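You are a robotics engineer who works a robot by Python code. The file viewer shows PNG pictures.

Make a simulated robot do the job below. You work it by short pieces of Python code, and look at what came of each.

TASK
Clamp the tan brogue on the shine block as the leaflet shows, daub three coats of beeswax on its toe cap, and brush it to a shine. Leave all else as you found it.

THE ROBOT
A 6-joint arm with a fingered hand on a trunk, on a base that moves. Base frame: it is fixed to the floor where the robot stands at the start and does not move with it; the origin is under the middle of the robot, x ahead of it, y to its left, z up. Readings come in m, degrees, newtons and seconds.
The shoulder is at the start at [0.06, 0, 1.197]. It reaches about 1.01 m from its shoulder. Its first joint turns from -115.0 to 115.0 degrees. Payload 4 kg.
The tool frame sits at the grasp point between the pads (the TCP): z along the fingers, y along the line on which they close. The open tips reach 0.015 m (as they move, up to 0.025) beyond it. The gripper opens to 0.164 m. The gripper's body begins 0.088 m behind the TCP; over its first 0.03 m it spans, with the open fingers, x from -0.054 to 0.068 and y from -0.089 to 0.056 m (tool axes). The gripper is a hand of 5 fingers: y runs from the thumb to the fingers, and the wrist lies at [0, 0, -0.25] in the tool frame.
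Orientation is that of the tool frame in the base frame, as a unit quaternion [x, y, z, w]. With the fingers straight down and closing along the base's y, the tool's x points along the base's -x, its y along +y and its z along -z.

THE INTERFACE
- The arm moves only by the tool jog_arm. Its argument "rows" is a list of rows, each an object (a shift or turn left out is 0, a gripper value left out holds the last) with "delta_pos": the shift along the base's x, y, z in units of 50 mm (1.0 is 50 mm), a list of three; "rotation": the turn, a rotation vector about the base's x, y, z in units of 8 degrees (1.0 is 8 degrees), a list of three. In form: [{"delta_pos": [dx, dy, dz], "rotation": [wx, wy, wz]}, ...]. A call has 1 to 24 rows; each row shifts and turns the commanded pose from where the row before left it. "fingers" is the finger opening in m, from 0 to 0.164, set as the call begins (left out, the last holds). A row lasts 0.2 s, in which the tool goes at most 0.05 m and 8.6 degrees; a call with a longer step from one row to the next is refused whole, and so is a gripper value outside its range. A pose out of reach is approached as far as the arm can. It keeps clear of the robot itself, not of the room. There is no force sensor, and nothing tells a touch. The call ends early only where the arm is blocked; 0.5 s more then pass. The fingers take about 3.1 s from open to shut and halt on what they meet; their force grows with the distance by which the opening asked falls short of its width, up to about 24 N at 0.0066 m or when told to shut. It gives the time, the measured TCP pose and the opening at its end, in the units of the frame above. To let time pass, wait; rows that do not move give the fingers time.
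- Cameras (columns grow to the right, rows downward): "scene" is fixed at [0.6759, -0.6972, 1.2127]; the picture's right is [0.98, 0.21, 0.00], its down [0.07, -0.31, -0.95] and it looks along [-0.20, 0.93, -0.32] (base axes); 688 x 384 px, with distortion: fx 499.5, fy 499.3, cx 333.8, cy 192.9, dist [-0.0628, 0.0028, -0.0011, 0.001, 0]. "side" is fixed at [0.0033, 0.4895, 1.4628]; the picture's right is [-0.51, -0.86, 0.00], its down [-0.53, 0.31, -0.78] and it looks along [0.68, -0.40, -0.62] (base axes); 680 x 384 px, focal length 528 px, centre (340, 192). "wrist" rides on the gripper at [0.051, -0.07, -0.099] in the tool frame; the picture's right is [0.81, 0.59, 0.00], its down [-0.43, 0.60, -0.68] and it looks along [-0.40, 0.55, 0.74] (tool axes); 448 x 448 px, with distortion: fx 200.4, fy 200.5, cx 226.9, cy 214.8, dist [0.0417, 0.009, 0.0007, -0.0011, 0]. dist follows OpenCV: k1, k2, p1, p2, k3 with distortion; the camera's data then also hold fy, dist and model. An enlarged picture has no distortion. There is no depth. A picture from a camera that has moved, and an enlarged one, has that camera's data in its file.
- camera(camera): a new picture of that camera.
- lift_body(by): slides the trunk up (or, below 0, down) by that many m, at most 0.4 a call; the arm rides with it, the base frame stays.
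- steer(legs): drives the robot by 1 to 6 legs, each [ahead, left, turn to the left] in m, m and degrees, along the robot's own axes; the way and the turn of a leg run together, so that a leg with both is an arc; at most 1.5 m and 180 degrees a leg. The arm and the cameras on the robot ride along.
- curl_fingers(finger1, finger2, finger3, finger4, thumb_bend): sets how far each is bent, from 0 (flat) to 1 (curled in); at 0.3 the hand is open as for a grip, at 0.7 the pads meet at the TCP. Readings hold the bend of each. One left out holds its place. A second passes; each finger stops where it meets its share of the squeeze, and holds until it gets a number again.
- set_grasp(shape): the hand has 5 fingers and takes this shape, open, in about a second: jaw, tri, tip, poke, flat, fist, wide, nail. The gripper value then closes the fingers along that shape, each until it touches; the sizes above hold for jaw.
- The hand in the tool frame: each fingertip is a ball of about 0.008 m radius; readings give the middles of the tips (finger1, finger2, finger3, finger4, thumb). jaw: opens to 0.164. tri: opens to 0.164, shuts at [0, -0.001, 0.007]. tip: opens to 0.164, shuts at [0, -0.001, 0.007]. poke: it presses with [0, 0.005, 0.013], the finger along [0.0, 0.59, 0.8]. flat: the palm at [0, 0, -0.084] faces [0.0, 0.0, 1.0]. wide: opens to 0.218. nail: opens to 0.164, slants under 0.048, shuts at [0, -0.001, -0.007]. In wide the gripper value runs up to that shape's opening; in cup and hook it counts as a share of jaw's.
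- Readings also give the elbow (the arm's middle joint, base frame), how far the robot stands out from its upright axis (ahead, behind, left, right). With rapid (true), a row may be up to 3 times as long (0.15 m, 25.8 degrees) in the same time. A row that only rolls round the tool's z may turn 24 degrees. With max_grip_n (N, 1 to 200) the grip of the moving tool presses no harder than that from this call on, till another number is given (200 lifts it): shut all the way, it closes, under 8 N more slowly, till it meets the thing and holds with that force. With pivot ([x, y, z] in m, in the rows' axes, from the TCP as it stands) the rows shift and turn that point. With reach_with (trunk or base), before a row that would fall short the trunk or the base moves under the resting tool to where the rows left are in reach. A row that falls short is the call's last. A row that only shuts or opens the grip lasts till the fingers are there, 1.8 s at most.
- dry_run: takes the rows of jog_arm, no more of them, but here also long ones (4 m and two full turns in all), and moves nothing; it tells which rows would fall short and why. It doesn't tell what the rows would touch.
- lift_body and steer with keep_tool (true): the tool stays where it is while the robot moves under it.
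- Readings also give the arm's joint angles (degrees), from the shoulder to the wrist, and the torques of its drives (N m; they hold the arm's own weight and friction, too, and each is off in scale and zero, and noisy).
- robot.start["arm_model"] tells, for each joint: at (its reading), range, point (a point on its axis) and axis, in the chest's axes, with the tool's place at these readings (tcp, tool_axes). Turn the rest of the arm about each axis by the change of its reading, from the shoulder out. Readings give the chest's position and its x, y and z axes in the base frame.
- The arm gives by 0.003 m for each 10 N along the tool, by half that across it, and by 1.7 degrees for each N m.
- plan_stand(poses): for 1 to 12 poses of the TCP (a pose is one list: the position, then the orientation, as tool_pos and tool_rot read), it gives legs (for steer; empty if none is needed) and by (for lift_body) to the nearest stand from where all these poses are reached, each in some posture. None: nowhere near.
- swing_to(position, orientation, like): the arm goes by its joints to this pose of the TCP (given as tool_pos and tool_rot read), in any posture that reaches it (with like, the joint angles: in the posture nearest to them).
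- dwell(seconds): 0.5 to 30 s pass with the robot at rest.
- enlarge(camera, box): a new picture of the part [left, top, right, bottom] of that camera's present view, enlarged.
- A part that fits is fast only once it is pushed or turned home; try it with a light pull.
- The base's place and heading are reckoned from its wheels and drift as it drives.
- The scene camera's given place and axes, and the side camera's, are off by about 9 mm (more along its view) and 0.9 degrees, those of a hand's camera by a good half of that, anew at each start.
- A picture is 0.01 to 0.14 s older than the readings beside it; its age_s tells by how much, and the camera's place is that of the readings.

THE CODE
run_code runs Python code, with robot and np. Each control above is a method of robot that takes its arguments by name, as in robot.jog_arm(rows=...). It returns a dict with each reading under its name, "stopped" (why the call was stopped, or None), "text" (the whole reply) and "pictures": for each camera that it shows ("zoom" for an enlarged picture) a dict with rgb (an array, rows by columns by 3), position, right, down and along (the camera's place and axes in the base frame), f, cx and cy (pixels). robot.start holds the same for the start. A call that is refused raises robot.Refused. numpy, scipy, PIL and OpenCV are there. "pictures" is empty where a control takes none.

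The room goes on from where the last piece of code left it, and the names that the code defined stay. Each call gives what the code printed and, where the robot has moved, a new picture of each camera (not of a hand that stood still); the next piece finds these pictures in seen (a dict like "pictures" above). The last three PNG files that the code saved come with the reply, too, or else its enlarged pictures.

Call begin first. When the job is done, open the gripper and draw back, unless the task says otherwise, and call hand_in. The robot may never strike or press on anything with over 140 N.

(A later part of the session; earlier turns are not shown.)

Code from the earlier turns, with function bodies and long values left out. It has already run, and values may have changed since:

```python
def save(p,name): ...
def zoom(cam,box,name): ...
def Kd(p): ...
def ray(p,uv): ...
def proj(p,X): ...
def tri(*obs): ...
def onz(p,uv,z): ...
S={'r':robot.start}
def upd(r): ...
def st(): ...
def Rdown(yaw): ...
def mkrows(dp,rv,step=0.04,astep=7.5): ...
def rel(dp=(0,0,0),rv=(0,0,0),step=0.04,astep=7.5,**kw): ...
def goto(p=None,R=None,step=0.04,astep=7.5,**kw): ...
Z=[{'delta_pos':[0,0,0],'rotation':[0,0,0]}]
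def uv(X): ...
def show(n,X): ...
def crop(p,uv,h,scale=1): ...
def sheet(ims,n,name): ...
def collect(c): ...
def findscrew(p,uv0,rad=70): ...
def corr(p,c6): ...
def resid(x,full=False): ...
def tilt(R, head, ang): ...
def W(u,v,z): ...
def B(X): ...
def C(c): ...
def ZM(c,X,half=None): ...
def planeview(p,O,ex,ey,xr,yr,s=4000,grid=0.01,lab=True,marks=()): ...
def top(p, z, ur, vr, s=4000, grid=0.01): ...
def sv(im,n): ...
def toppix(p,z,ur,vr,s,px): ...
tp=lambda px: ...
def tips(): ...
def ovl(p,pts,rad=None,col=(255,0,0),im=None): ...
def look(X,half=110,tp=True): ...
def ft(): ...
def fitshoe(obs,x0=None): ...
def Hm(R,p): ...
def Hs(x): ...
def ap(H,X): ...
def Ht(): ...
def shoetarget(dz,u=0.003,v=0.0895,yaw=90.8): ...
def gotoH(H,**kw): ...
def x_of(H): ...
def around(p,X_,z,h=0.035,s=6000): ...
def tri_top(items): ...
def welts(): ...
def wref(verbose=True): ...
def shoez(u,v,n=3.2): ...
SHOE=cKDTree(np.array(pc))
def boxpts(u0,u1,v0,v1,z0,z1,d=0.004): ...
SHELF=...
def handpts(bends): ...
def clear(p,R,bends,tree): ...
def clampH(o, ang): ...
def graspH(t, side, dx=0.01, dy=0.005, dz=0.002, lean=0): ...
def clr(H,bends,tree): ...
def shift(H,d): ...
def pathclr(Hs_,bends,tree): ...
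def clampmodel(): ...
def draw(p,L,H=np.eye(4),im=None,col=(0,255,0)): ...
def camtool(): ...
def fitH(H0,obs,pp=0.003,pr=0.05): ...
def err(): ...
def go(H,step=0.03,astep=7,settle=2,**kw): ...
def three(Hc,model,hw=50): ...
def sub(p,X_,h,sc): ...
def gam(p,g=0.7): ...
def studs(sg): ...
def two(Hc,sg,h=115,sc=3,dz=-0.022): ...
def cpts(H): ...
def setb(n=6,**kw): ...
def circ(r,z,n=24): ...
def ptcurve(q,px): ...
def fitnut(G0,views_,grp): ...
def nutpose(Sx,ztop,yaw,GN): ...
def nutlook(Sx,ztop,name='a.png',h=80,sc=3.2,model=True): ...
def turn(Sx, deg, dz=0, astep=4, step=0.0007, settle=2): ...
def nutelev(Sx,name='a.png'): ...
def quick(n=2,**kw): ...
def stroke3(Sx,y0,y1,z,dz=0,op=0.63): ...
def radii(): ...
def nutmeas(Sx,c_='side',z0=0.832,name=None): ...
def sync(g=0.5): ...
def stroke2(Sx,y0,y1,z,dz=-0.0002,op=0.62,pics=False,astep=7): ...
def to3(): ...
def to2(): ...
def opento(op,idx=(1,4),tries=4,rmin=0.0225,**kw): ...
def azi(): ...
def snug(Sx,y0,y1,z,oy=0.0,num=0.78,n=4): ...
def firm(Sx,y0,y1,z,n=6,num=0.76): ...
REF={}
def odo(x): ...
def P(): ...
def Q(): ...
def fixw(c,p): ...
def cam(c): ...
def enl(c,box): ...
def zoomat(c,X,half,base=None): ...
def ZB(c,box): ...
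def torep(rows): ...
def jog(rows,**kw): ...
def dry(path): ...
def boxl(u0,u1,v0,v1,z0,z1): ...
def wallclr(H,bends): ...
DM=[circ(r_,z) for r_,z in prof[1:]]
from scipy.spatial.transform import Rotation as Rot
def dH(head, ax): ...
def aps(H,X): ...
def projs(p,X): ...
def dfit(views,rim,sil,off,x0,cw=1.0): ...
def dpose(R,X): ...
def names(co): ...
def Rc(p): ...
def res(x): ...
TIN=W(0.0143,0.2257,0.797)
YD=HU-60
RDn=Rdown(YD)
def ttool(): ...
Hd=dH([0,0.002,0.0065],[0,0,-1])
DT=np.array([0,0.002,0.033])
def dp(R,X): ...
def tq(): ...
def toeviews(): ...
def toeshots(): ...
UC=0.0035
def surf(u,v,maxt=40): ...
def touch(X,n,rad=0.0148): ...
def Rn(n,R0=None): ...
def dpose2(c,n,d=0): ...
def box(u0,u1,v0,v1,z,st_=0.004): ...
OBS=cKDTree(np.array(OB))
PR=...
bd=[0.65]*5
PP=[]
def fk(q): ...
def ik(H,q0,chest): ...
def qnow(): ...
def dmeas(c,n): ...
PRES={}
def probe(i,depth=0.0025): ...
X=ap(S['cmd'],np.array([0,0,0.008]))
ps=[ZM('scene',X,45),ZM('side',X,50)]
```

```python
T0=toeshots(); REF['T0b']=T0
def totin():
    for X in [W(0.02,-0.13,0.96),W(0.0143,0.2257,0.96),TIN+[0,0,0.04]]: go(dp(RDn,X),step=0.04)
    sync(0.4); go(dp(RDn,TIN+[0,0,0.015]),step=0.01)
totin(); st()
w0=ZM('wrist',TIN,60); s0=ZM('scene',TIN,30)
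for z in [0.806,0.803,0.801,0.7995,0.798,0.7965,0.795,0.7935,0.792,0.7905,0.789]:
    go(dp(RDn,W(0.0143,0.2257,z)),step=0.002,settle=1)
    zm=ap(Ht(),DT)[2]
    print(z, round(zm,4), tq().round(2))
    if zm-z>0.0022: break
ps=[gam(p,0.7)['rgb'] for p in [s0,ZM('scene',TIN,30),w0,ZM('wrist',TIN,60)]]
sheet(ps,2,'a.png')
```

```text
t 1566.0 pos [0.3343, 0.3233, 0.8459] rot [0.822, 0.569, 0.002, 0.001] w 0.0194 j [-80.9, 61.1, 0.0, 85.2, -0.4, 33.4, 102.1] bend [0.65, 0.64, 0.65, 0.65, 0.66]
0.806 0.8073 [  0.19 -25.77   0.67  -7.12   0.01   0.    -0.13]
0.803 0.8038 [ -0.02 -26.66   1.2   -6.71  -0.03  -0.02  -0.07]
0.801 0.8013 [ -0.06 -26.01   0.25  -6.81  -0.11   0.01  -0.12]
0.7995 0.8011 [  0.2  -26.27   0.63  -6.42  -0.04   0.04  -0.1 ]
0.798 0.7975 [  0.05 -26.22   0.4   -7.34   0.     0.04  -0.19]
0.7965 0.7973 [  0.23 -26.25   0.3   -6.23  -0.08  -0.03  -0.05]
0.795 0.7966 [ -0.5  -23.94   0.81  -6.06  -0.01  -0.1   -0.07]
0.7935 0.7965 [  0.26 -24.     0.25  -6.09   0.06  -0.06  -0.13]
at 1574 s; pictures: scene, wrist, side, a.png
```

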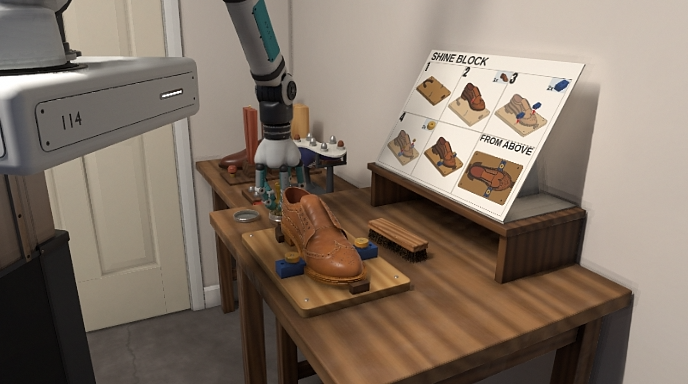

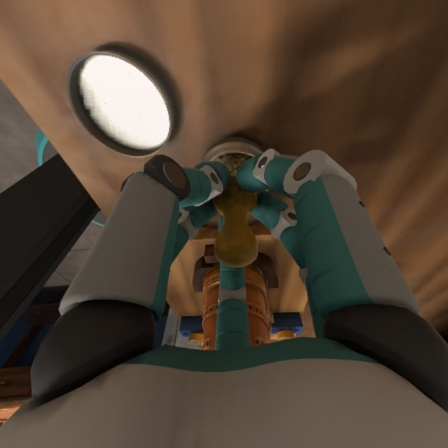

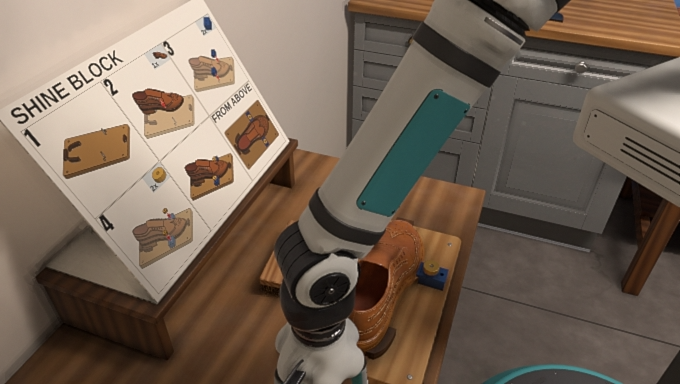

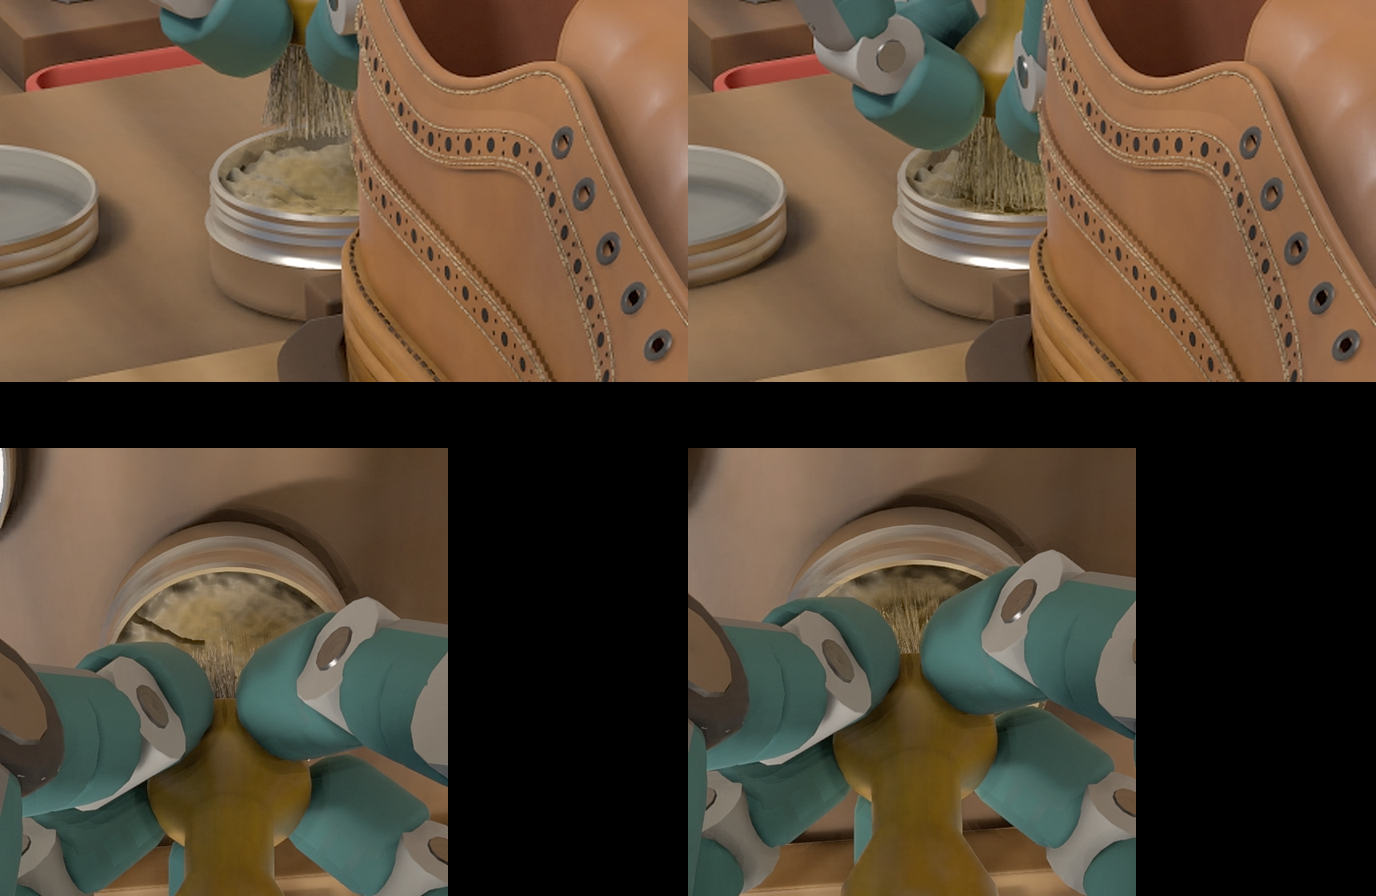

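```python
def follow(Hs,settle=0,**kw):
    rows=[]; A=S['cmd'].copy()
    for H in Hs:
        rv_=Rot.from_matrix(H[:3,:3]@A[:3,:3].T).as_rotvec(degrees=True); d_=H[:3,3]-A[:3,3]
        assert np.linalg.norm(rv_)<8.5 and np.linalg.norm(d_)<0.049,(rv_,d_)
        rows.append({'delta_pos':list(d_/0.05),'rotation':list(rv_/8)}); A=H
    rows+=Z*settle
    out=[]
    for i in range(0,len(rows),24):
        jog(rows[i:i+24],**kw); out.append((S['cmd'].copy(),Ht(),tq()))
        if S['r']['stopped']: print('STOP',S['r']['stopped']); break
    return out
def rubtin(z=0.7942,r=0.005,tw=35,n=3):
    Hs=[]
    N=24*n
    for k in range(1,N+1):
        a=2*np.pi*k/12; rr=r*min(1,k/4,(N-k)/4); y=tw*np.sin(2*np.pi*k/36)*min(1,(N-k)/6+0.0) if N%36 else tw*np.sin(2*np.pi*k/36)
        Hs.append(dp(Rdown(YD+y),W(TC[0]+rr*np.cos(a),TC[1]+rr*np.sin(a),z)))
    return follow(Hs,settle=0)
TC=np.array([0.0143,0.2257])
o=rubtin()
for c_,m_,t_ in o: print(((m_[:3,3]-c_[:3,3])*1000).round(1),t_.round(1))
go(dp(RDn,W(TC[0],TC[1],0.812)),step=0.004)
ps=[gam(p,0.7)['rgb'] for p in [s0,ZM('scene',TIN,30),w0,ZM('wrist',TIN,60)]]
sheet(ps,2,'a.png'); st()
```

```text
[-1.3 -0.   1.2] [ -0.6 -24.4   0.4  -6.8  -0.   -0.2  -0. ]
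[-1.  -1.   2.5] [ -0.3 -24.9   0.6  -6.    0.1  -0.2  -0.2]
[-0.9 -0.8  1.8] [ -0.4 -23.5   0.4  -5.4   0.1   0.2  -0.2]
t 1591.9 pos [0.3327, 0.3214, 0.8452] rot [0.824, 0.567, 0.001, 0.004] w 0.0194 j [-80.9, 61.1, 0.0, 85.2, -0.4, 33.7, 102.3] bend [0.65, 0.64, 0.65, 0.65, 0.66]
at 1592 s; pictures: scene, wrist, side, a.png
```

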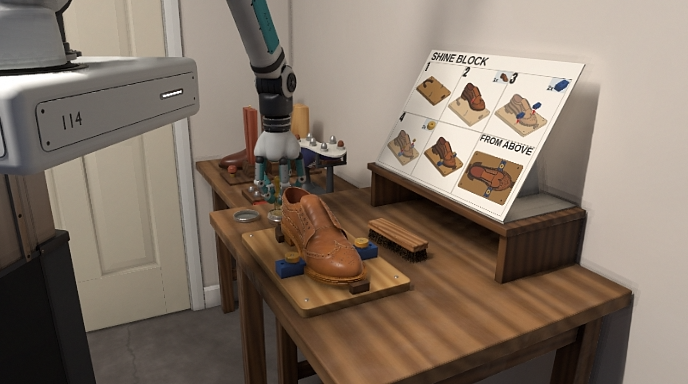

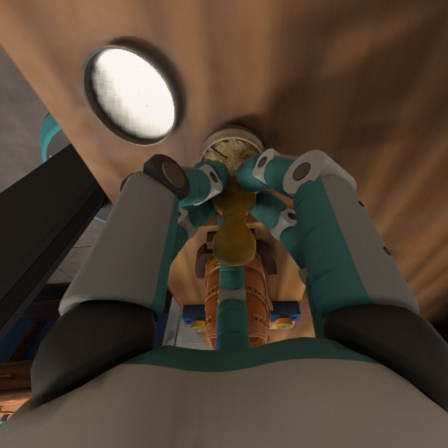

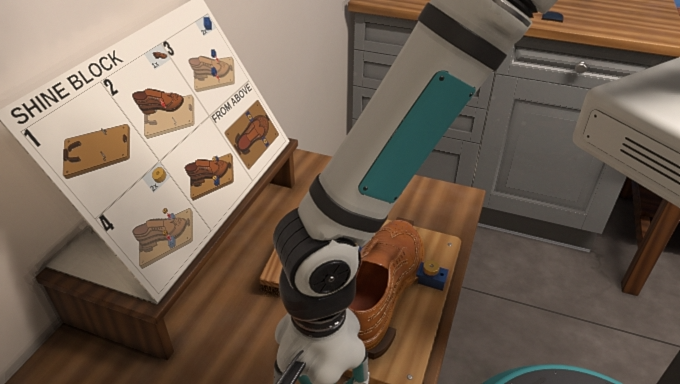

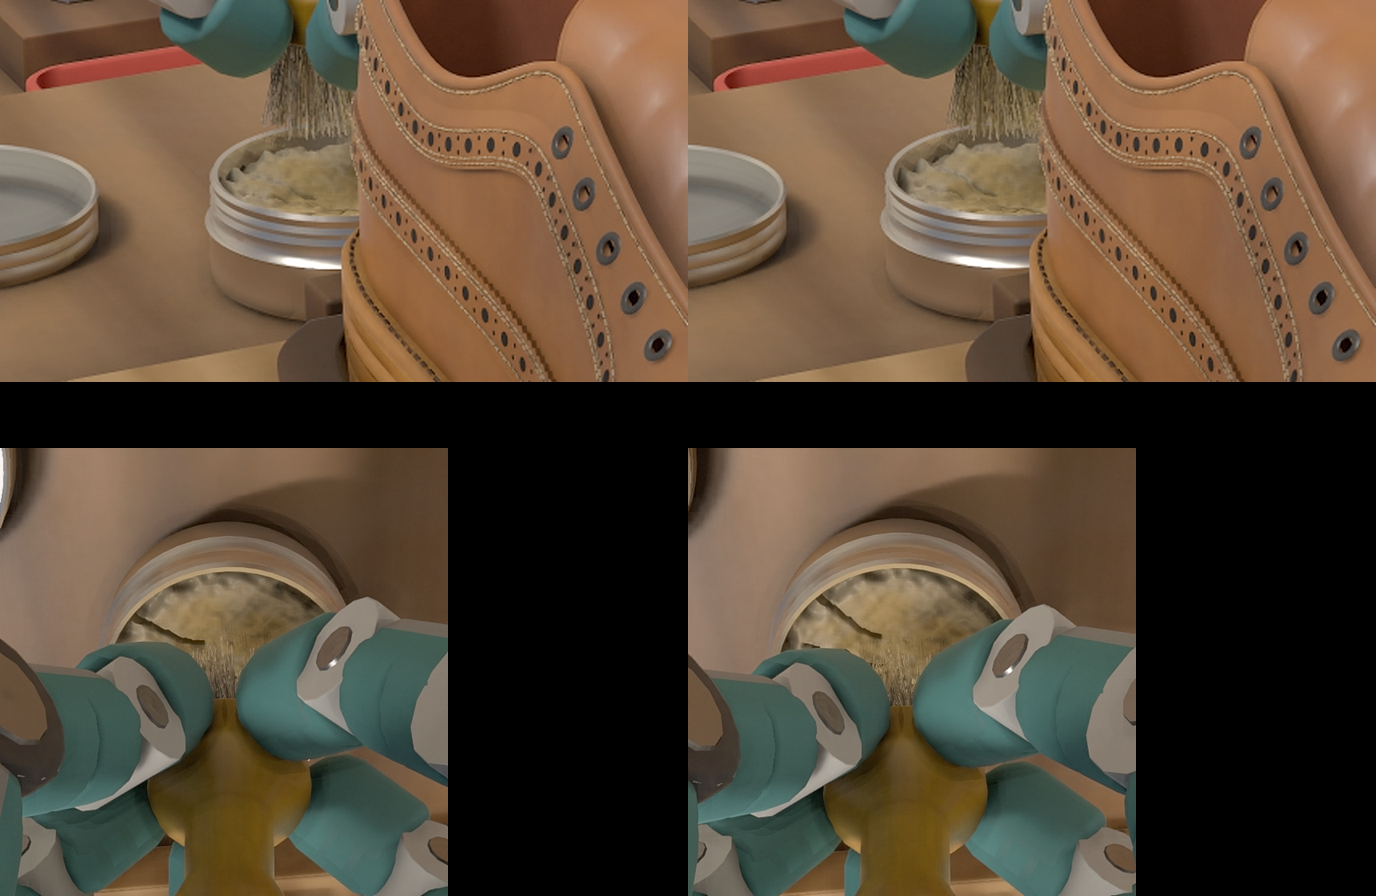

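```python
def fromtin():
    for X in [W(TC[0],TC[1],0.96),W(UC,-0.125,0.96),W(UC,-0.125,0.88)]: go(dp(RDn,X),step=0.04)
    sync(0.4); go(dp(RDn,W(UC,-0.125,0.88)))
go(dp(RDn,W(TC[0],TC[1]-0.04,0.93)),step=0.03) if False else None
go(dp(RDn,W(TC[0],TC[1],0.94)),step=0.04); go(dp(RDn,W(TC[0],TC[1]-0.06,0.94)),step=0.04)
tv1=ZM('wrist',TIN,35)
for X in [W(UC,-0.125,0.96),W(UC,-0.125,0.88)]: go(dp(RDn,X),step=0.04)
sync(0.4); go(dp(RDn,W(UC,-0.125,0.88)))
X=ap(S['cmd'],np.array([0,0,0.008]))
pb=[ZM('scene',X,45),ZM('side',X,50)]
BR0=[p for p in ps] if False else None
sheet([gam(p,0.7)['rgb'] for p in pb],2,'a.png')
sheet([top(p,0.797,(-0.025,0.055),(0.185,0.265),s=6000) for p in [REF['tin'][2],tv1]],2,'b.png')
```

```text
at 1601 s; pictures: scene, wrist, side, a.png, b.png
```

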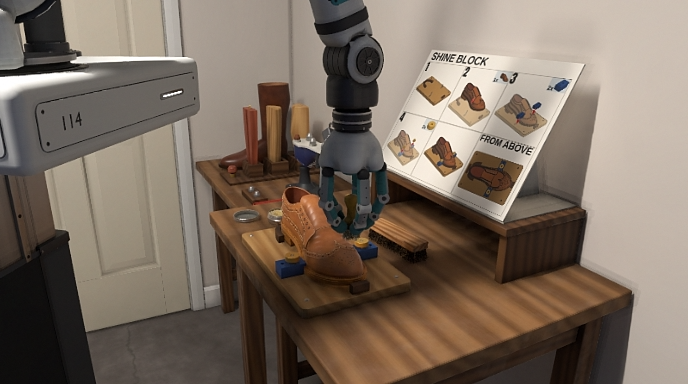

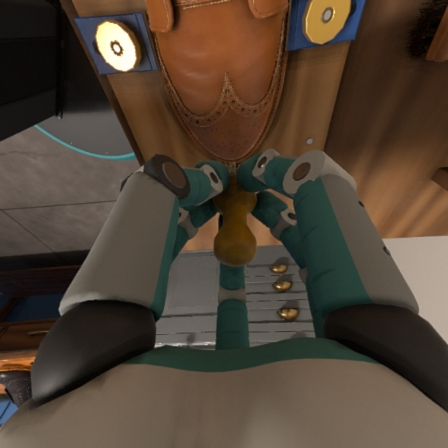

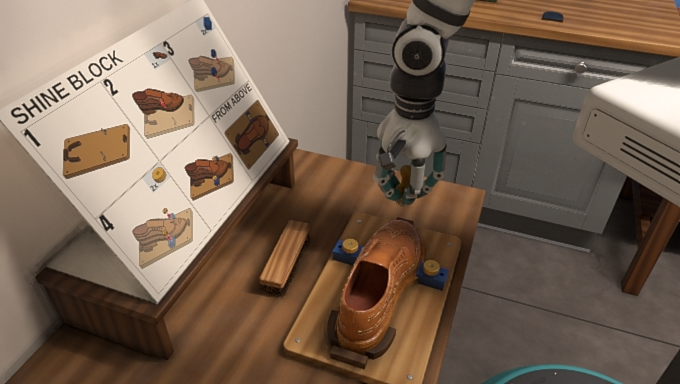

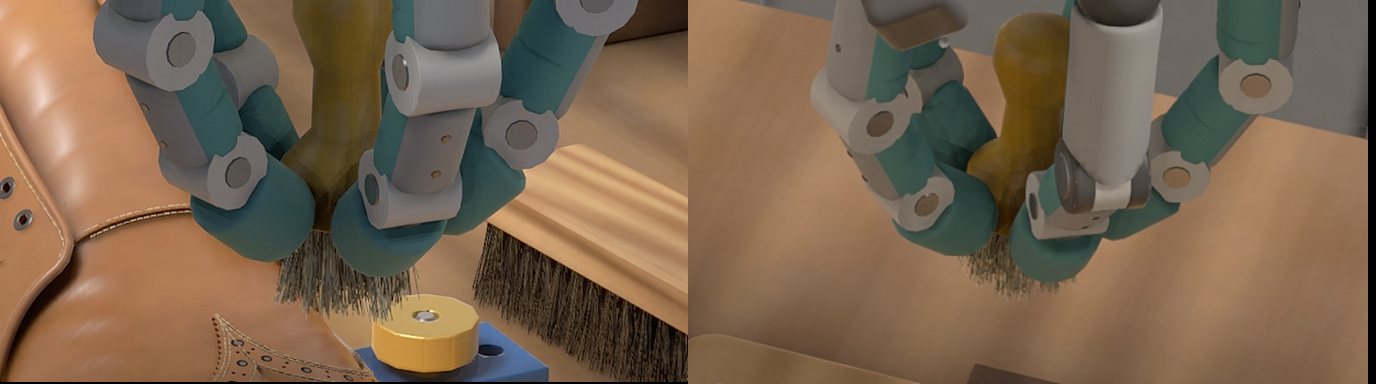

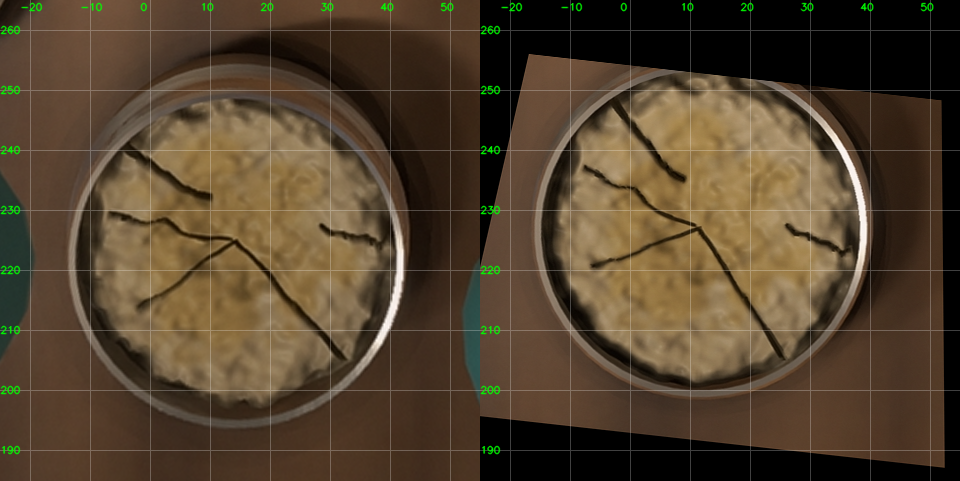

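```python
REF['loaded1']=pb
def resid(n): return -(4.8*abs(n[0])+1.0*n[0]+3.5*max(0,-n[1]-0.2)+0.2)/1000
def cpose(du,v,depth,maxt=38):
    X,n=surf(UC+du,v,maxt); c=touch(X,n); return dpose2(c,n,resid(n)-depth)
def cpath(wp,depth,ds=0.003,da=3.0,wob=0.0,maxt=38):
    # dense sampling, then thin out
    pts=[]
    for a,b in zip(wp[:-1],wp[1:]):
        a=np.array(a);b=np.array(b); n=max(2,int(np.linalg.norm(b-a)/0.0003))
        pts+=[a+(b-a)*k/n for k in range(1,n+1)]
    Hs=[]; last=cpose(*wp[0],depth,maxt); lp=np.array(wp[0])
    for i,q in enumerate(pts):
        H=cpose(*q,depth,maxt)
        if np.linalg.norm(q-lp)>=ds or np.degrees(Rot.from_matrix(H[:3,:3]@last[:3,:3].T).magnitude())>=da or i==len(pts)-1:
            Hs.append(H); last=H; lp=q
    if wob:
        N=len(Hs)
        for k in range(N):
            r=wob*min(1,(k+1)/3,(N-1-k)/3); a=2*np.pi*k/6
            Hs[k]=Hs[k]@Hm(Rot.identity(),[r*np.cos(a),r*np.sin(a),0])
    return Hs
WP1=[(0,-0.112),(0,-0.100),(0.029,-0.100),(0.024,-0.114),(0.014,-0.126),(0,-0.131),(-0.014,-0.126),(-0.024,-0.114),(-0.029,-0.100),(0,-0.100),(0.012,-0.112),(0,-0.122),(-0.012,-0.112),(0,-0.110)]
PA1=cpath(WP1,0.002); print(len(PA1))
def daub(wp,Hs):
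    go(cpose(*wp[0],-0.012),step=0.02,astep=5); go(cpose(*wp[0],-0.003),step=0.004,settle=0); go(cpose(*wp[0],0.002),step=0.002)
    o=follow(Hs)
    for c_,m_,t_ in o: print((-(m_[:3,3]-c_[:3,3])@c_[:3,2]*1000).round(1),t_.round(1))
    go(cpose(*wp[-1],-0.012),step=0.004,settle=0)
    go(dp(RDn,W(UC,-0.125,0.88))); sync(0.4); go(dp(RDn,W(UC,-0.125,0.88)))
    X=ap(S['cmd'],np.array([0,0,0.008]))
    return [ZM('scene',X,45),ZM('side',X,50)]
pb1=daub(WP1,PA1); st()
T1=toeshots(); REF['T1']=T1
sheet([T0[0]['rgb'],T1[0]['rgb'],T0[1]['rgb'],T1[1]['rgb']],2,'a.png')
sheet([gam(T0[2],0.7)['rgb'],gam(T1[2],0.7)['rgb']],2,'b.png')
sheet([gam(p,0.7)['rgb'] for p in pb+pb1],2,'c.png')
```

```text
82
1.6 [ -0.6 -21.8   0.5  -4.8  -0.    0.9  -0.1]
2.8 [ -0.9 -15.    0.3  -1.2  -0.5   0.9  -0.1]
0.8 [ -0.5 -18.9   0.6  -3.   -0.1   0.3  -0.1]
3.5 [ -0.5 -19.4   0.2  -4.7   0.2  -0.2  -0.1]
t 1626.8 pos [0.5469, 0.0438, 0.9137] rot [0.822, 0.569, 0.0, 0.0] w 0.0192 j [-44.5, 38.3, 0.0, 121.1, 0.1, 20.5, 65.2] bend [0.65, 0.64, 0.65, 0.65, 0.66]
at 1630 s; pictures: scene, wrist, side, a.png, b.png, c.png
```

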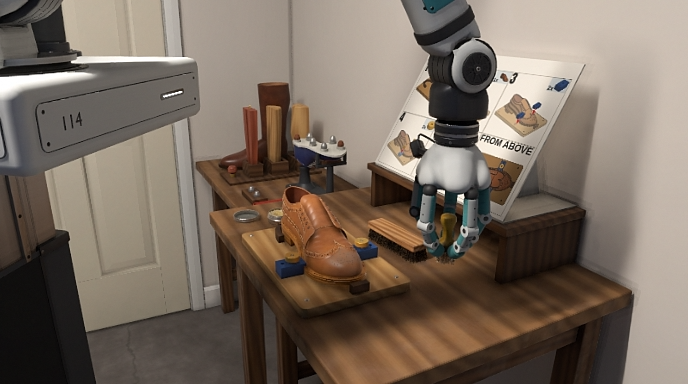

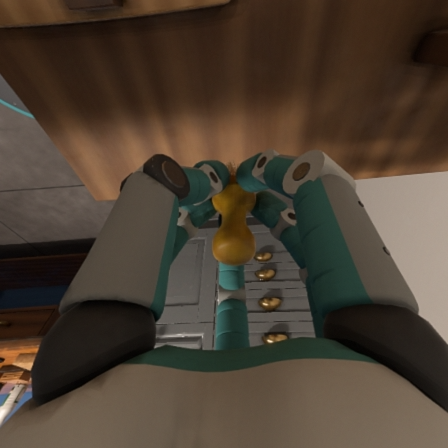

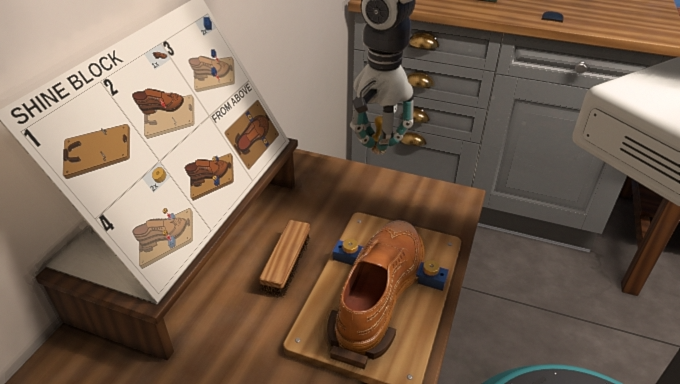

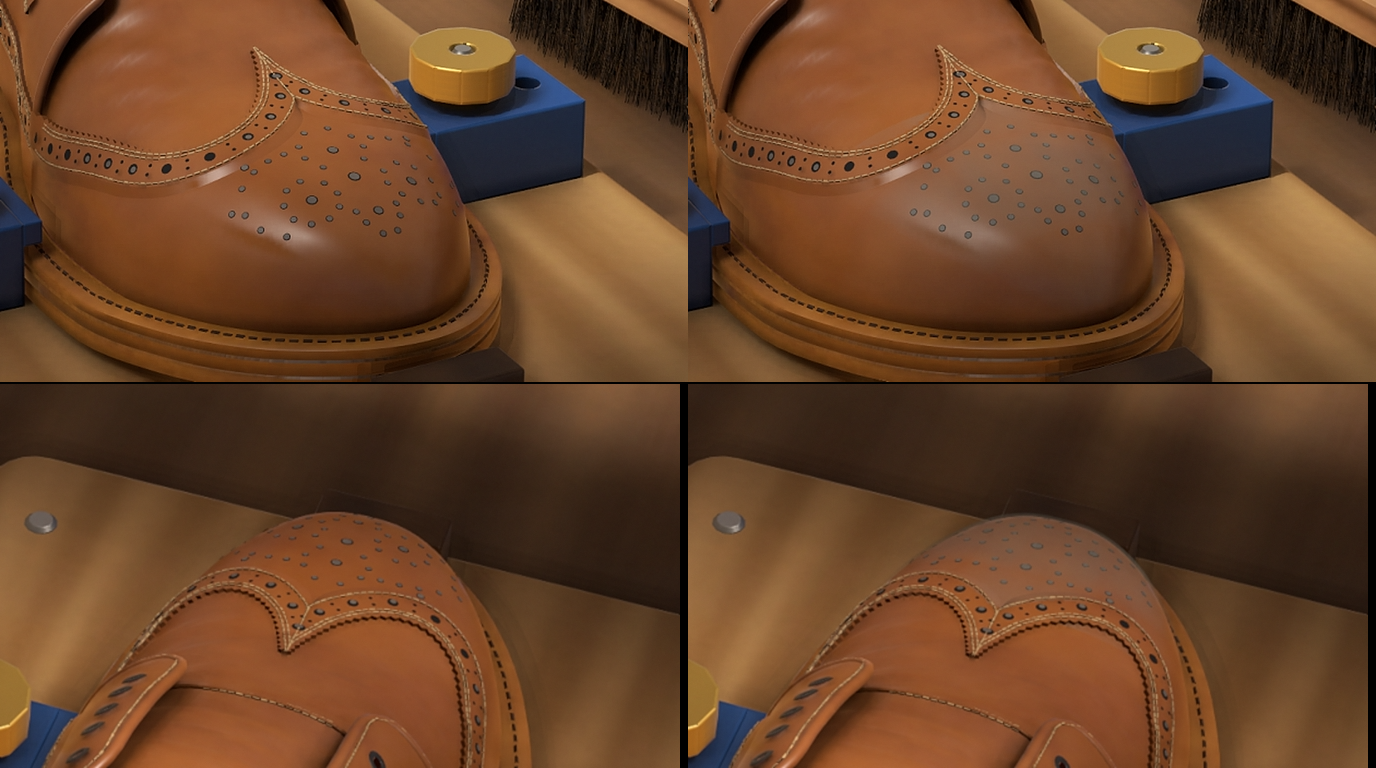

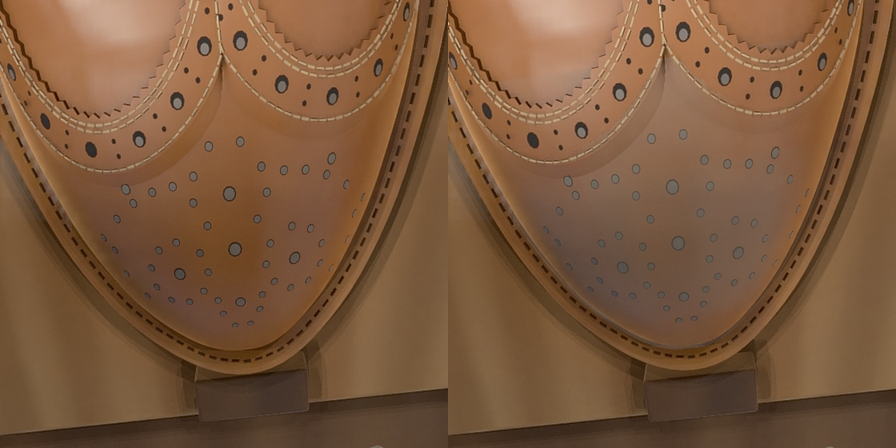

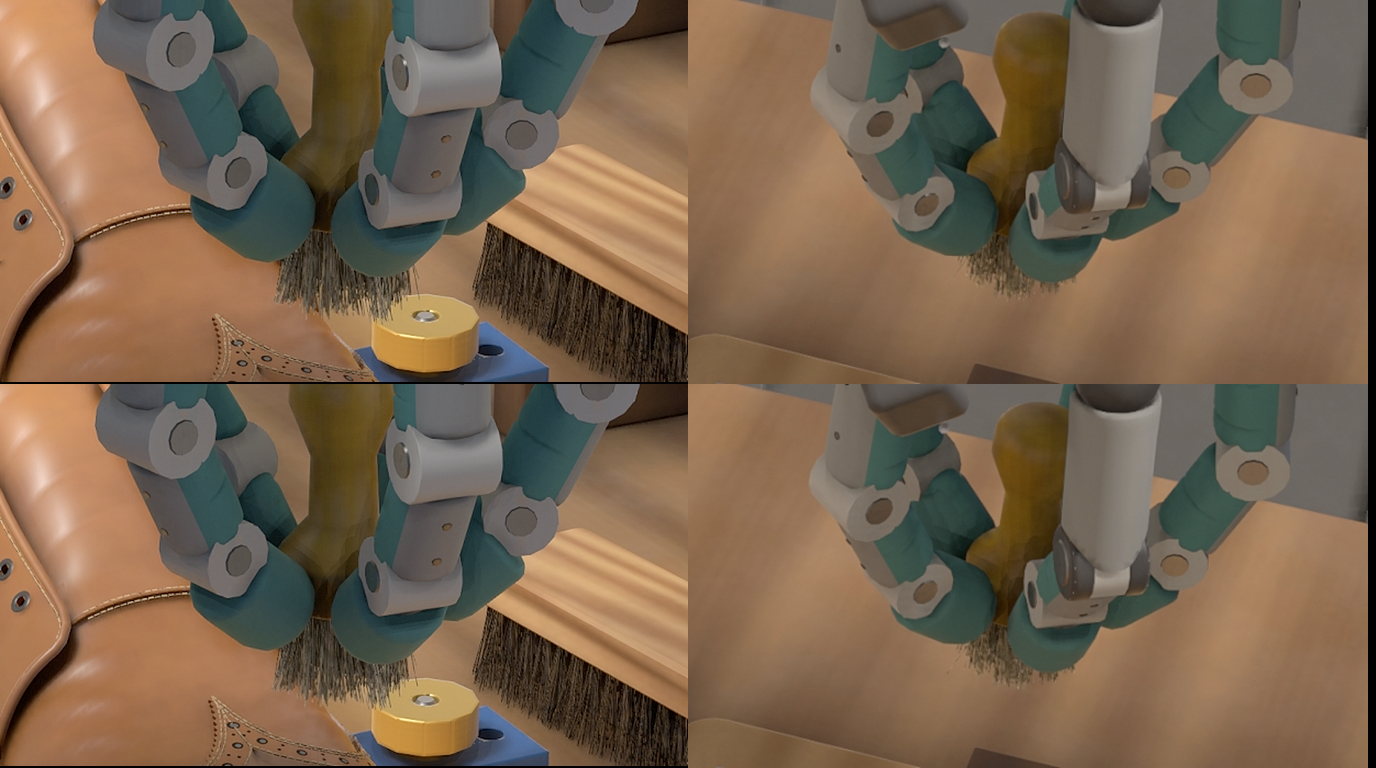

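```python
import cv2
def align(a,b,mask=None):
    ga=cv2.cvtColor(a,cv2.COLOR_RGB2GRAY).astype(np.float32); gb=cv2.cvtColor(b,cv2.COLOR_RGB2GRAY).astype(np.float32)
    hp_=lambda g:g-cv2.GaussianBlur(g,(0,0),6)
    Wm=np.eye(2,3,dtype=np.float32)
    (dx,dy),_=cv2.phaseCorrelate(hp_(ga)*(mask if mask is not None else 1),hp_(gb)*(mask if mask is not None else 1))
    Wm[0,2]=dx; Wm[1,2]=dy
    try: _,Wm=cv2.findTransformECC(cv2.GaussianBlur(hp_(ga),(0,0),1.5),cv2.GaussianBlur(hp_(gb),(0,0),1.5),Wm,cv2.MOTION_AFFINE,(3,60,1e-5),None if mask is None else mask.astype(np.uint8),1)
    except Exception as e: print('ecc',e)
    return cv2.warpAffine(b,Wm,(a.shape[1],a.shape[0]),flags=cv2.INTER_LINEAR+cv2.WARP_INVERSE_MAP,borderMode=cv2.BORDER_REPLICATE),Wm
def sat(a):
    a=cv2.GaussianBlur(a.astype(np.float32),(0,0),2); return a[...,2]/(a[...,0]+1)
def hz(Ta,Tb,gain=900):
    out=[]
    for i in range(3):
        a,b=Ta[i]['rgb'],Tb[i]['rgb']; m=np.zeros(a.shape[:2],np.float32)
        if i==0: m[40:300,60:440]=1
        elif i==1: m[140:330,190:480]=1
        else: m[30:340,40:400]=1
        b2,Wm=align(a,b,m); d=sat(b2)-sat(a)
        cm=cv2.applyColorMap(np.clip(d*gain+40,0,255).astype(np.uint8),cv2.COLORMAP_JET)[...,::-1]
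        out.append((0.65*cm+0.35*a).astype(np.uint8))
    return out
sheet(hz(T0,T1),2,'a.png')
def btint(p): 
    a=p['rgb'][245:290,290:370].reshape(-1,3).astype(float); m=a.mean(0); return m.round(1),(m[2]/m[0]).round(3)
print(btint(pb[0]),btint(pb1[0]))
```

```text
(array([38.2, 35. , 26. ]), np.float64(0.681)) (array([36.5, 34.3, 26. ]), np.float64(0.711))
at 1630 s; pictures: a.png
```

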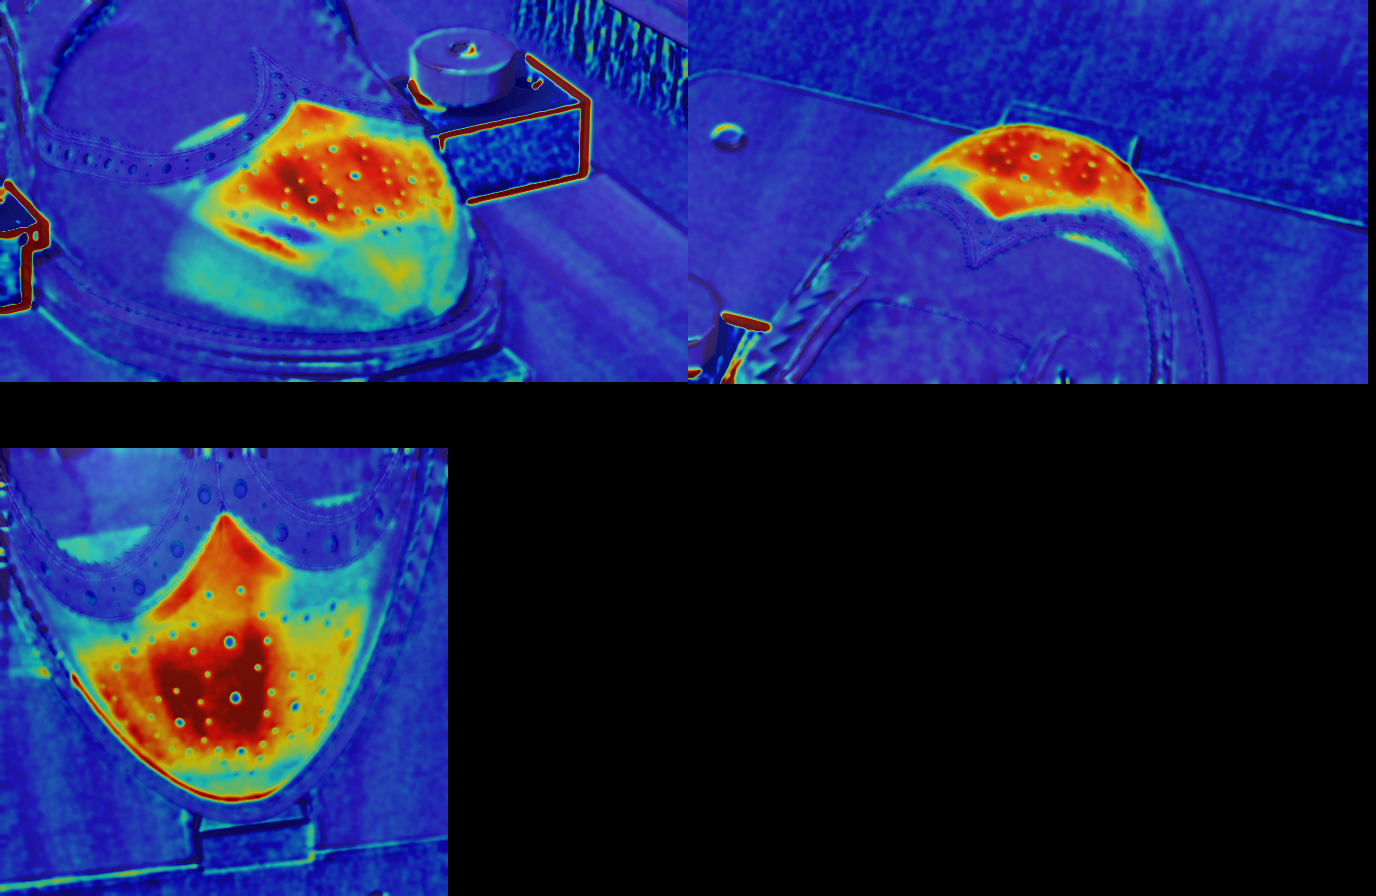

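```python
def chroma(a,s=1.5):
    a=cv2.GaussianBlur(a.astype(np.float32),(0,0),s); a=(a/255)**2.2
    return a[...,0]-a[...,2]
def alpha(Ta,Tb):
    out=[]
    for i in range(3):
        a,b=Ta[i]['rgb'],Tb[i]['rgb']; m=np.zeros(a.shape[:2],np.float32)
        if i==0: m[40:300,60:440]=1
        elif i==1: m[140:330,190:480]=1
        else: m[30:340,40:400]=1
        b2,Wm=align(a,b,m); out.append(1-chroma(b2)/(np.abs(chroma(a))+1e-4))
    return out
def amap(Ta,Tb,mx=0.6):
    out=[]
    for al,p in zip(alpha(Ta,Tb),Ta):
        cm=cv2.applyColorMap(np.clip(al/mx*255,0,255).astype(np.uint8),cv2.COLORMAP_TURBO)[...,::-1]
        out.append(np.ascontiguousarray(cm))
    return out
am_=amap(T0,T1)
q=dict(T0[2]); q['rgb']=am_[2]
sheet(am_[:2],2,'a.png'); sv(top(q,0.84,(-0.05,0.055),(-0.15,-0.07),s=8000),'b.png')
```

```text
at 1630 s; pictures: a.png, b.png
```

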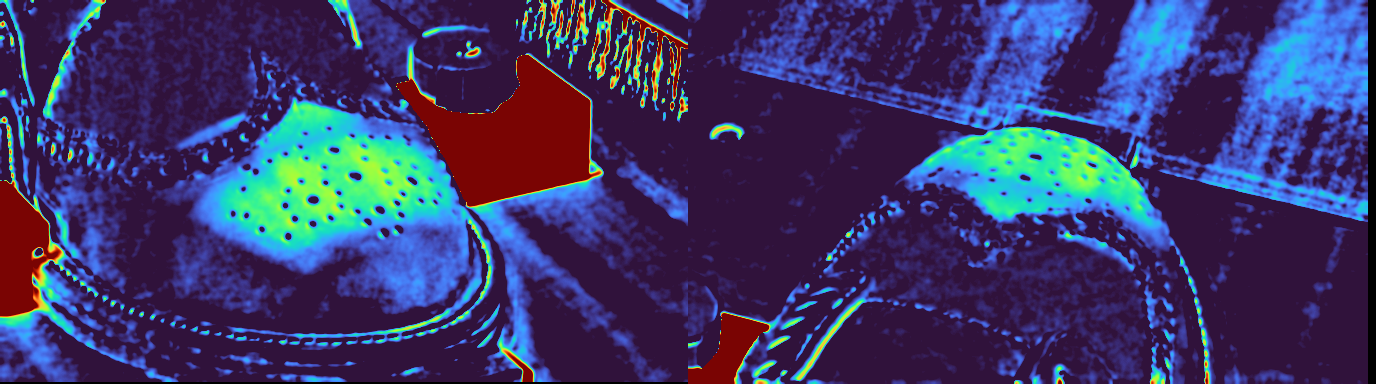

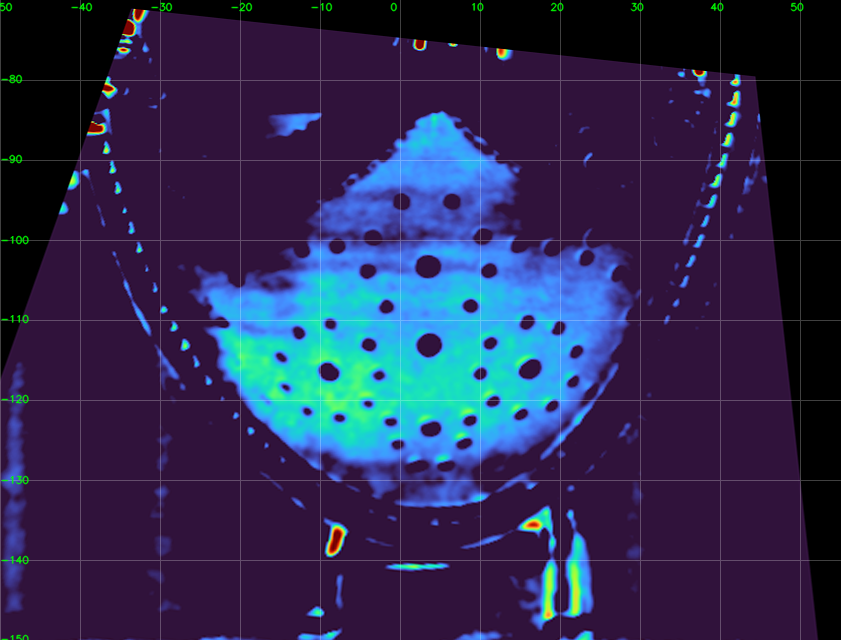

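```python
ch=np.array([0.189,-0.258,1.1967+0.08])
def chk(Hs,every=3):
    q=qnow(); out=[]
    for H in Hs[::every]:
        q,e=ik(H,q,ch); out.append(q)
    out=np.array(out); print('min',out.min(0).round(0),'max',out.max(0).round(0),'step',np.abs(np.diff(out,axis=0)).max(0).round(0))
    print('clear',np.min([np.minimum(clr(H,bd,SHOE),clr(H,bd,OBS)) for H in Hs[::every]],axis=0),np.min([clr(H,bd,SHELF) for H in Hs[::every]],axis=0), min(SHELF.query(ap(H,np.array([0,0,-0.25])))[0] for H in Hs[::every]).round(3))
WP2=[(0,-0.106),(0,-0.096),(0.018,-0.096),(0.031,-0.096),(0.029,-0.107),(0.023,-0.119),(0.013,-0.129),(0,-0.133),(-0.013,-0.129),(-0.023,-0.119),(-0.029,-0.107),(-0.031,-0.096),(-0.018,-0.096),(0,-0.096),(0,-0.106)]
PA2=cpath(WP2,0.002,ds=0.002,da=2.5,wob=0.003,maxt=40); print(len(PA2)); chk(PA2)
```

```text
99
min [ -41.   43.   72.   14.   12. -100.] max [-19.  71. 141. 157.  74.  52.] step [ 5.  7. 12. 52. 13. 54.]
Traceback (most recent call last):
  File "code157", line 10, in <module>
    PA2=cpath(WP2,0.002,ds=0.002,da=2.5,wob=0.003,maxt=40); print(len(PA2)); chk(PA2)
                                                                             ~~~^^^^^
  File "code157", line 8, in chk
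    print('clear',np.min([np.minimum(clr(H,bd,SHOE),clr(H,bd,OBS)) for H in Hs[::every]],axis=0),np.min([clr(H,bd,SHELF) for H in Hs[::every]],axis=0), min(SHELF.query(ap(H,np.array([0,0,-0.25])))[0] for H in Hs[::every]).round(3))
                                                                                                                                                        ^^^^^^^^^^^^^^^^^^^^^^^^^^^^^^^^^^^^^^^^^^^^^^^^^^^^^^^^^^^^^^^^^^^^^^^^^^^
AttributeError: 'float' object has no attribute 'round'
at 1630 s; pictures: none, as the robot has not moved
```

```python
def chk(Hs,every=3):
    q=qnow(); out=[]
    for H in Hs[::every]:
        q,e=ik(H,q,ch); out.append(q)
    out=np.array(out); print('min',out.min(0).round(0),'max',out.max(0).round(0),'step',np.abs(np.diff(out,axis=0)).max(0).round(0))
    a=np.min([np.minimum(clr(H,bd,SHOE),clr(H,bd,OBS)) for H in Hs[::every]],axis=0); b=np.min([clr(H,bd,SHELF) for H in Hs[::every]],axis=0); c=min(SHELF.query(ap(H,np.array([0,0,-0.25])))[0] for H in Hs[::every])
    print('clear',a,b,round(c,3)); return a.min()>8 and b.min()>30 and c>0.11
assert chk(PA2)
go(dp(RDn,W(UC,-0.125,0.88))); sync(0.4)
pb2=daub(WP2,PA2); st()
T2=toeshots(); REF['T2']=T2
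print(btint(pb2[0]))
sheet([T1[0]['rgb'],T2[0]['rgb'],T1[1]['rgb'],T2[1]['rgb']],2,'a.png')
sheet(hz(T0,T2),2,'b.png')
sheet(hz(T1,T2,2000),2,'c.png')
```

```text
min [ -41.   43.   72.   14.   12. -100.] max [-19.  71. 141. 157.  74.  52.] step [ 5.  7. 12. 52. 13. 54.]
clear [ 11.  12.  11.  12.  11.  98.  91. 185.] [105.  98. 140. 177. 156.  77. 113.  76.] 0.131
1.2 [ -1.  -24.1   0.6  -5.8   0.3   0.6  -0.2]
1.6 [ -1.3 -21.    0.4  -2.4  -0.    1.5  -0.1]
1.0 [ -1.4 -17.8   0.6  -1.1  -0.3   1.2   0. ]
2.0 [  0.3 -18.3   0.6  -4.7  -0.   -0.6  -0.1]
3.4 [  0.7 -17.7   1.   -2.8  -0.1  -0.1  -0.2]
t 1662.2 pos [0.5478, 0.0457, 0.9125] rot [0.824, 0.567, 0.001, 0.001] w 0.0194 j [-44.6, 38.3, 0.0, 121.1, -0.3, 20.4, 66.0] bend [0.65, 0.64, 0.65, 0.65, 0.66]
(array([38.4, 35. , 26.4]), np.float64(0.688))
at 1665 s; pictures: scene, wrist, side, a.png, b.png, c.png
```

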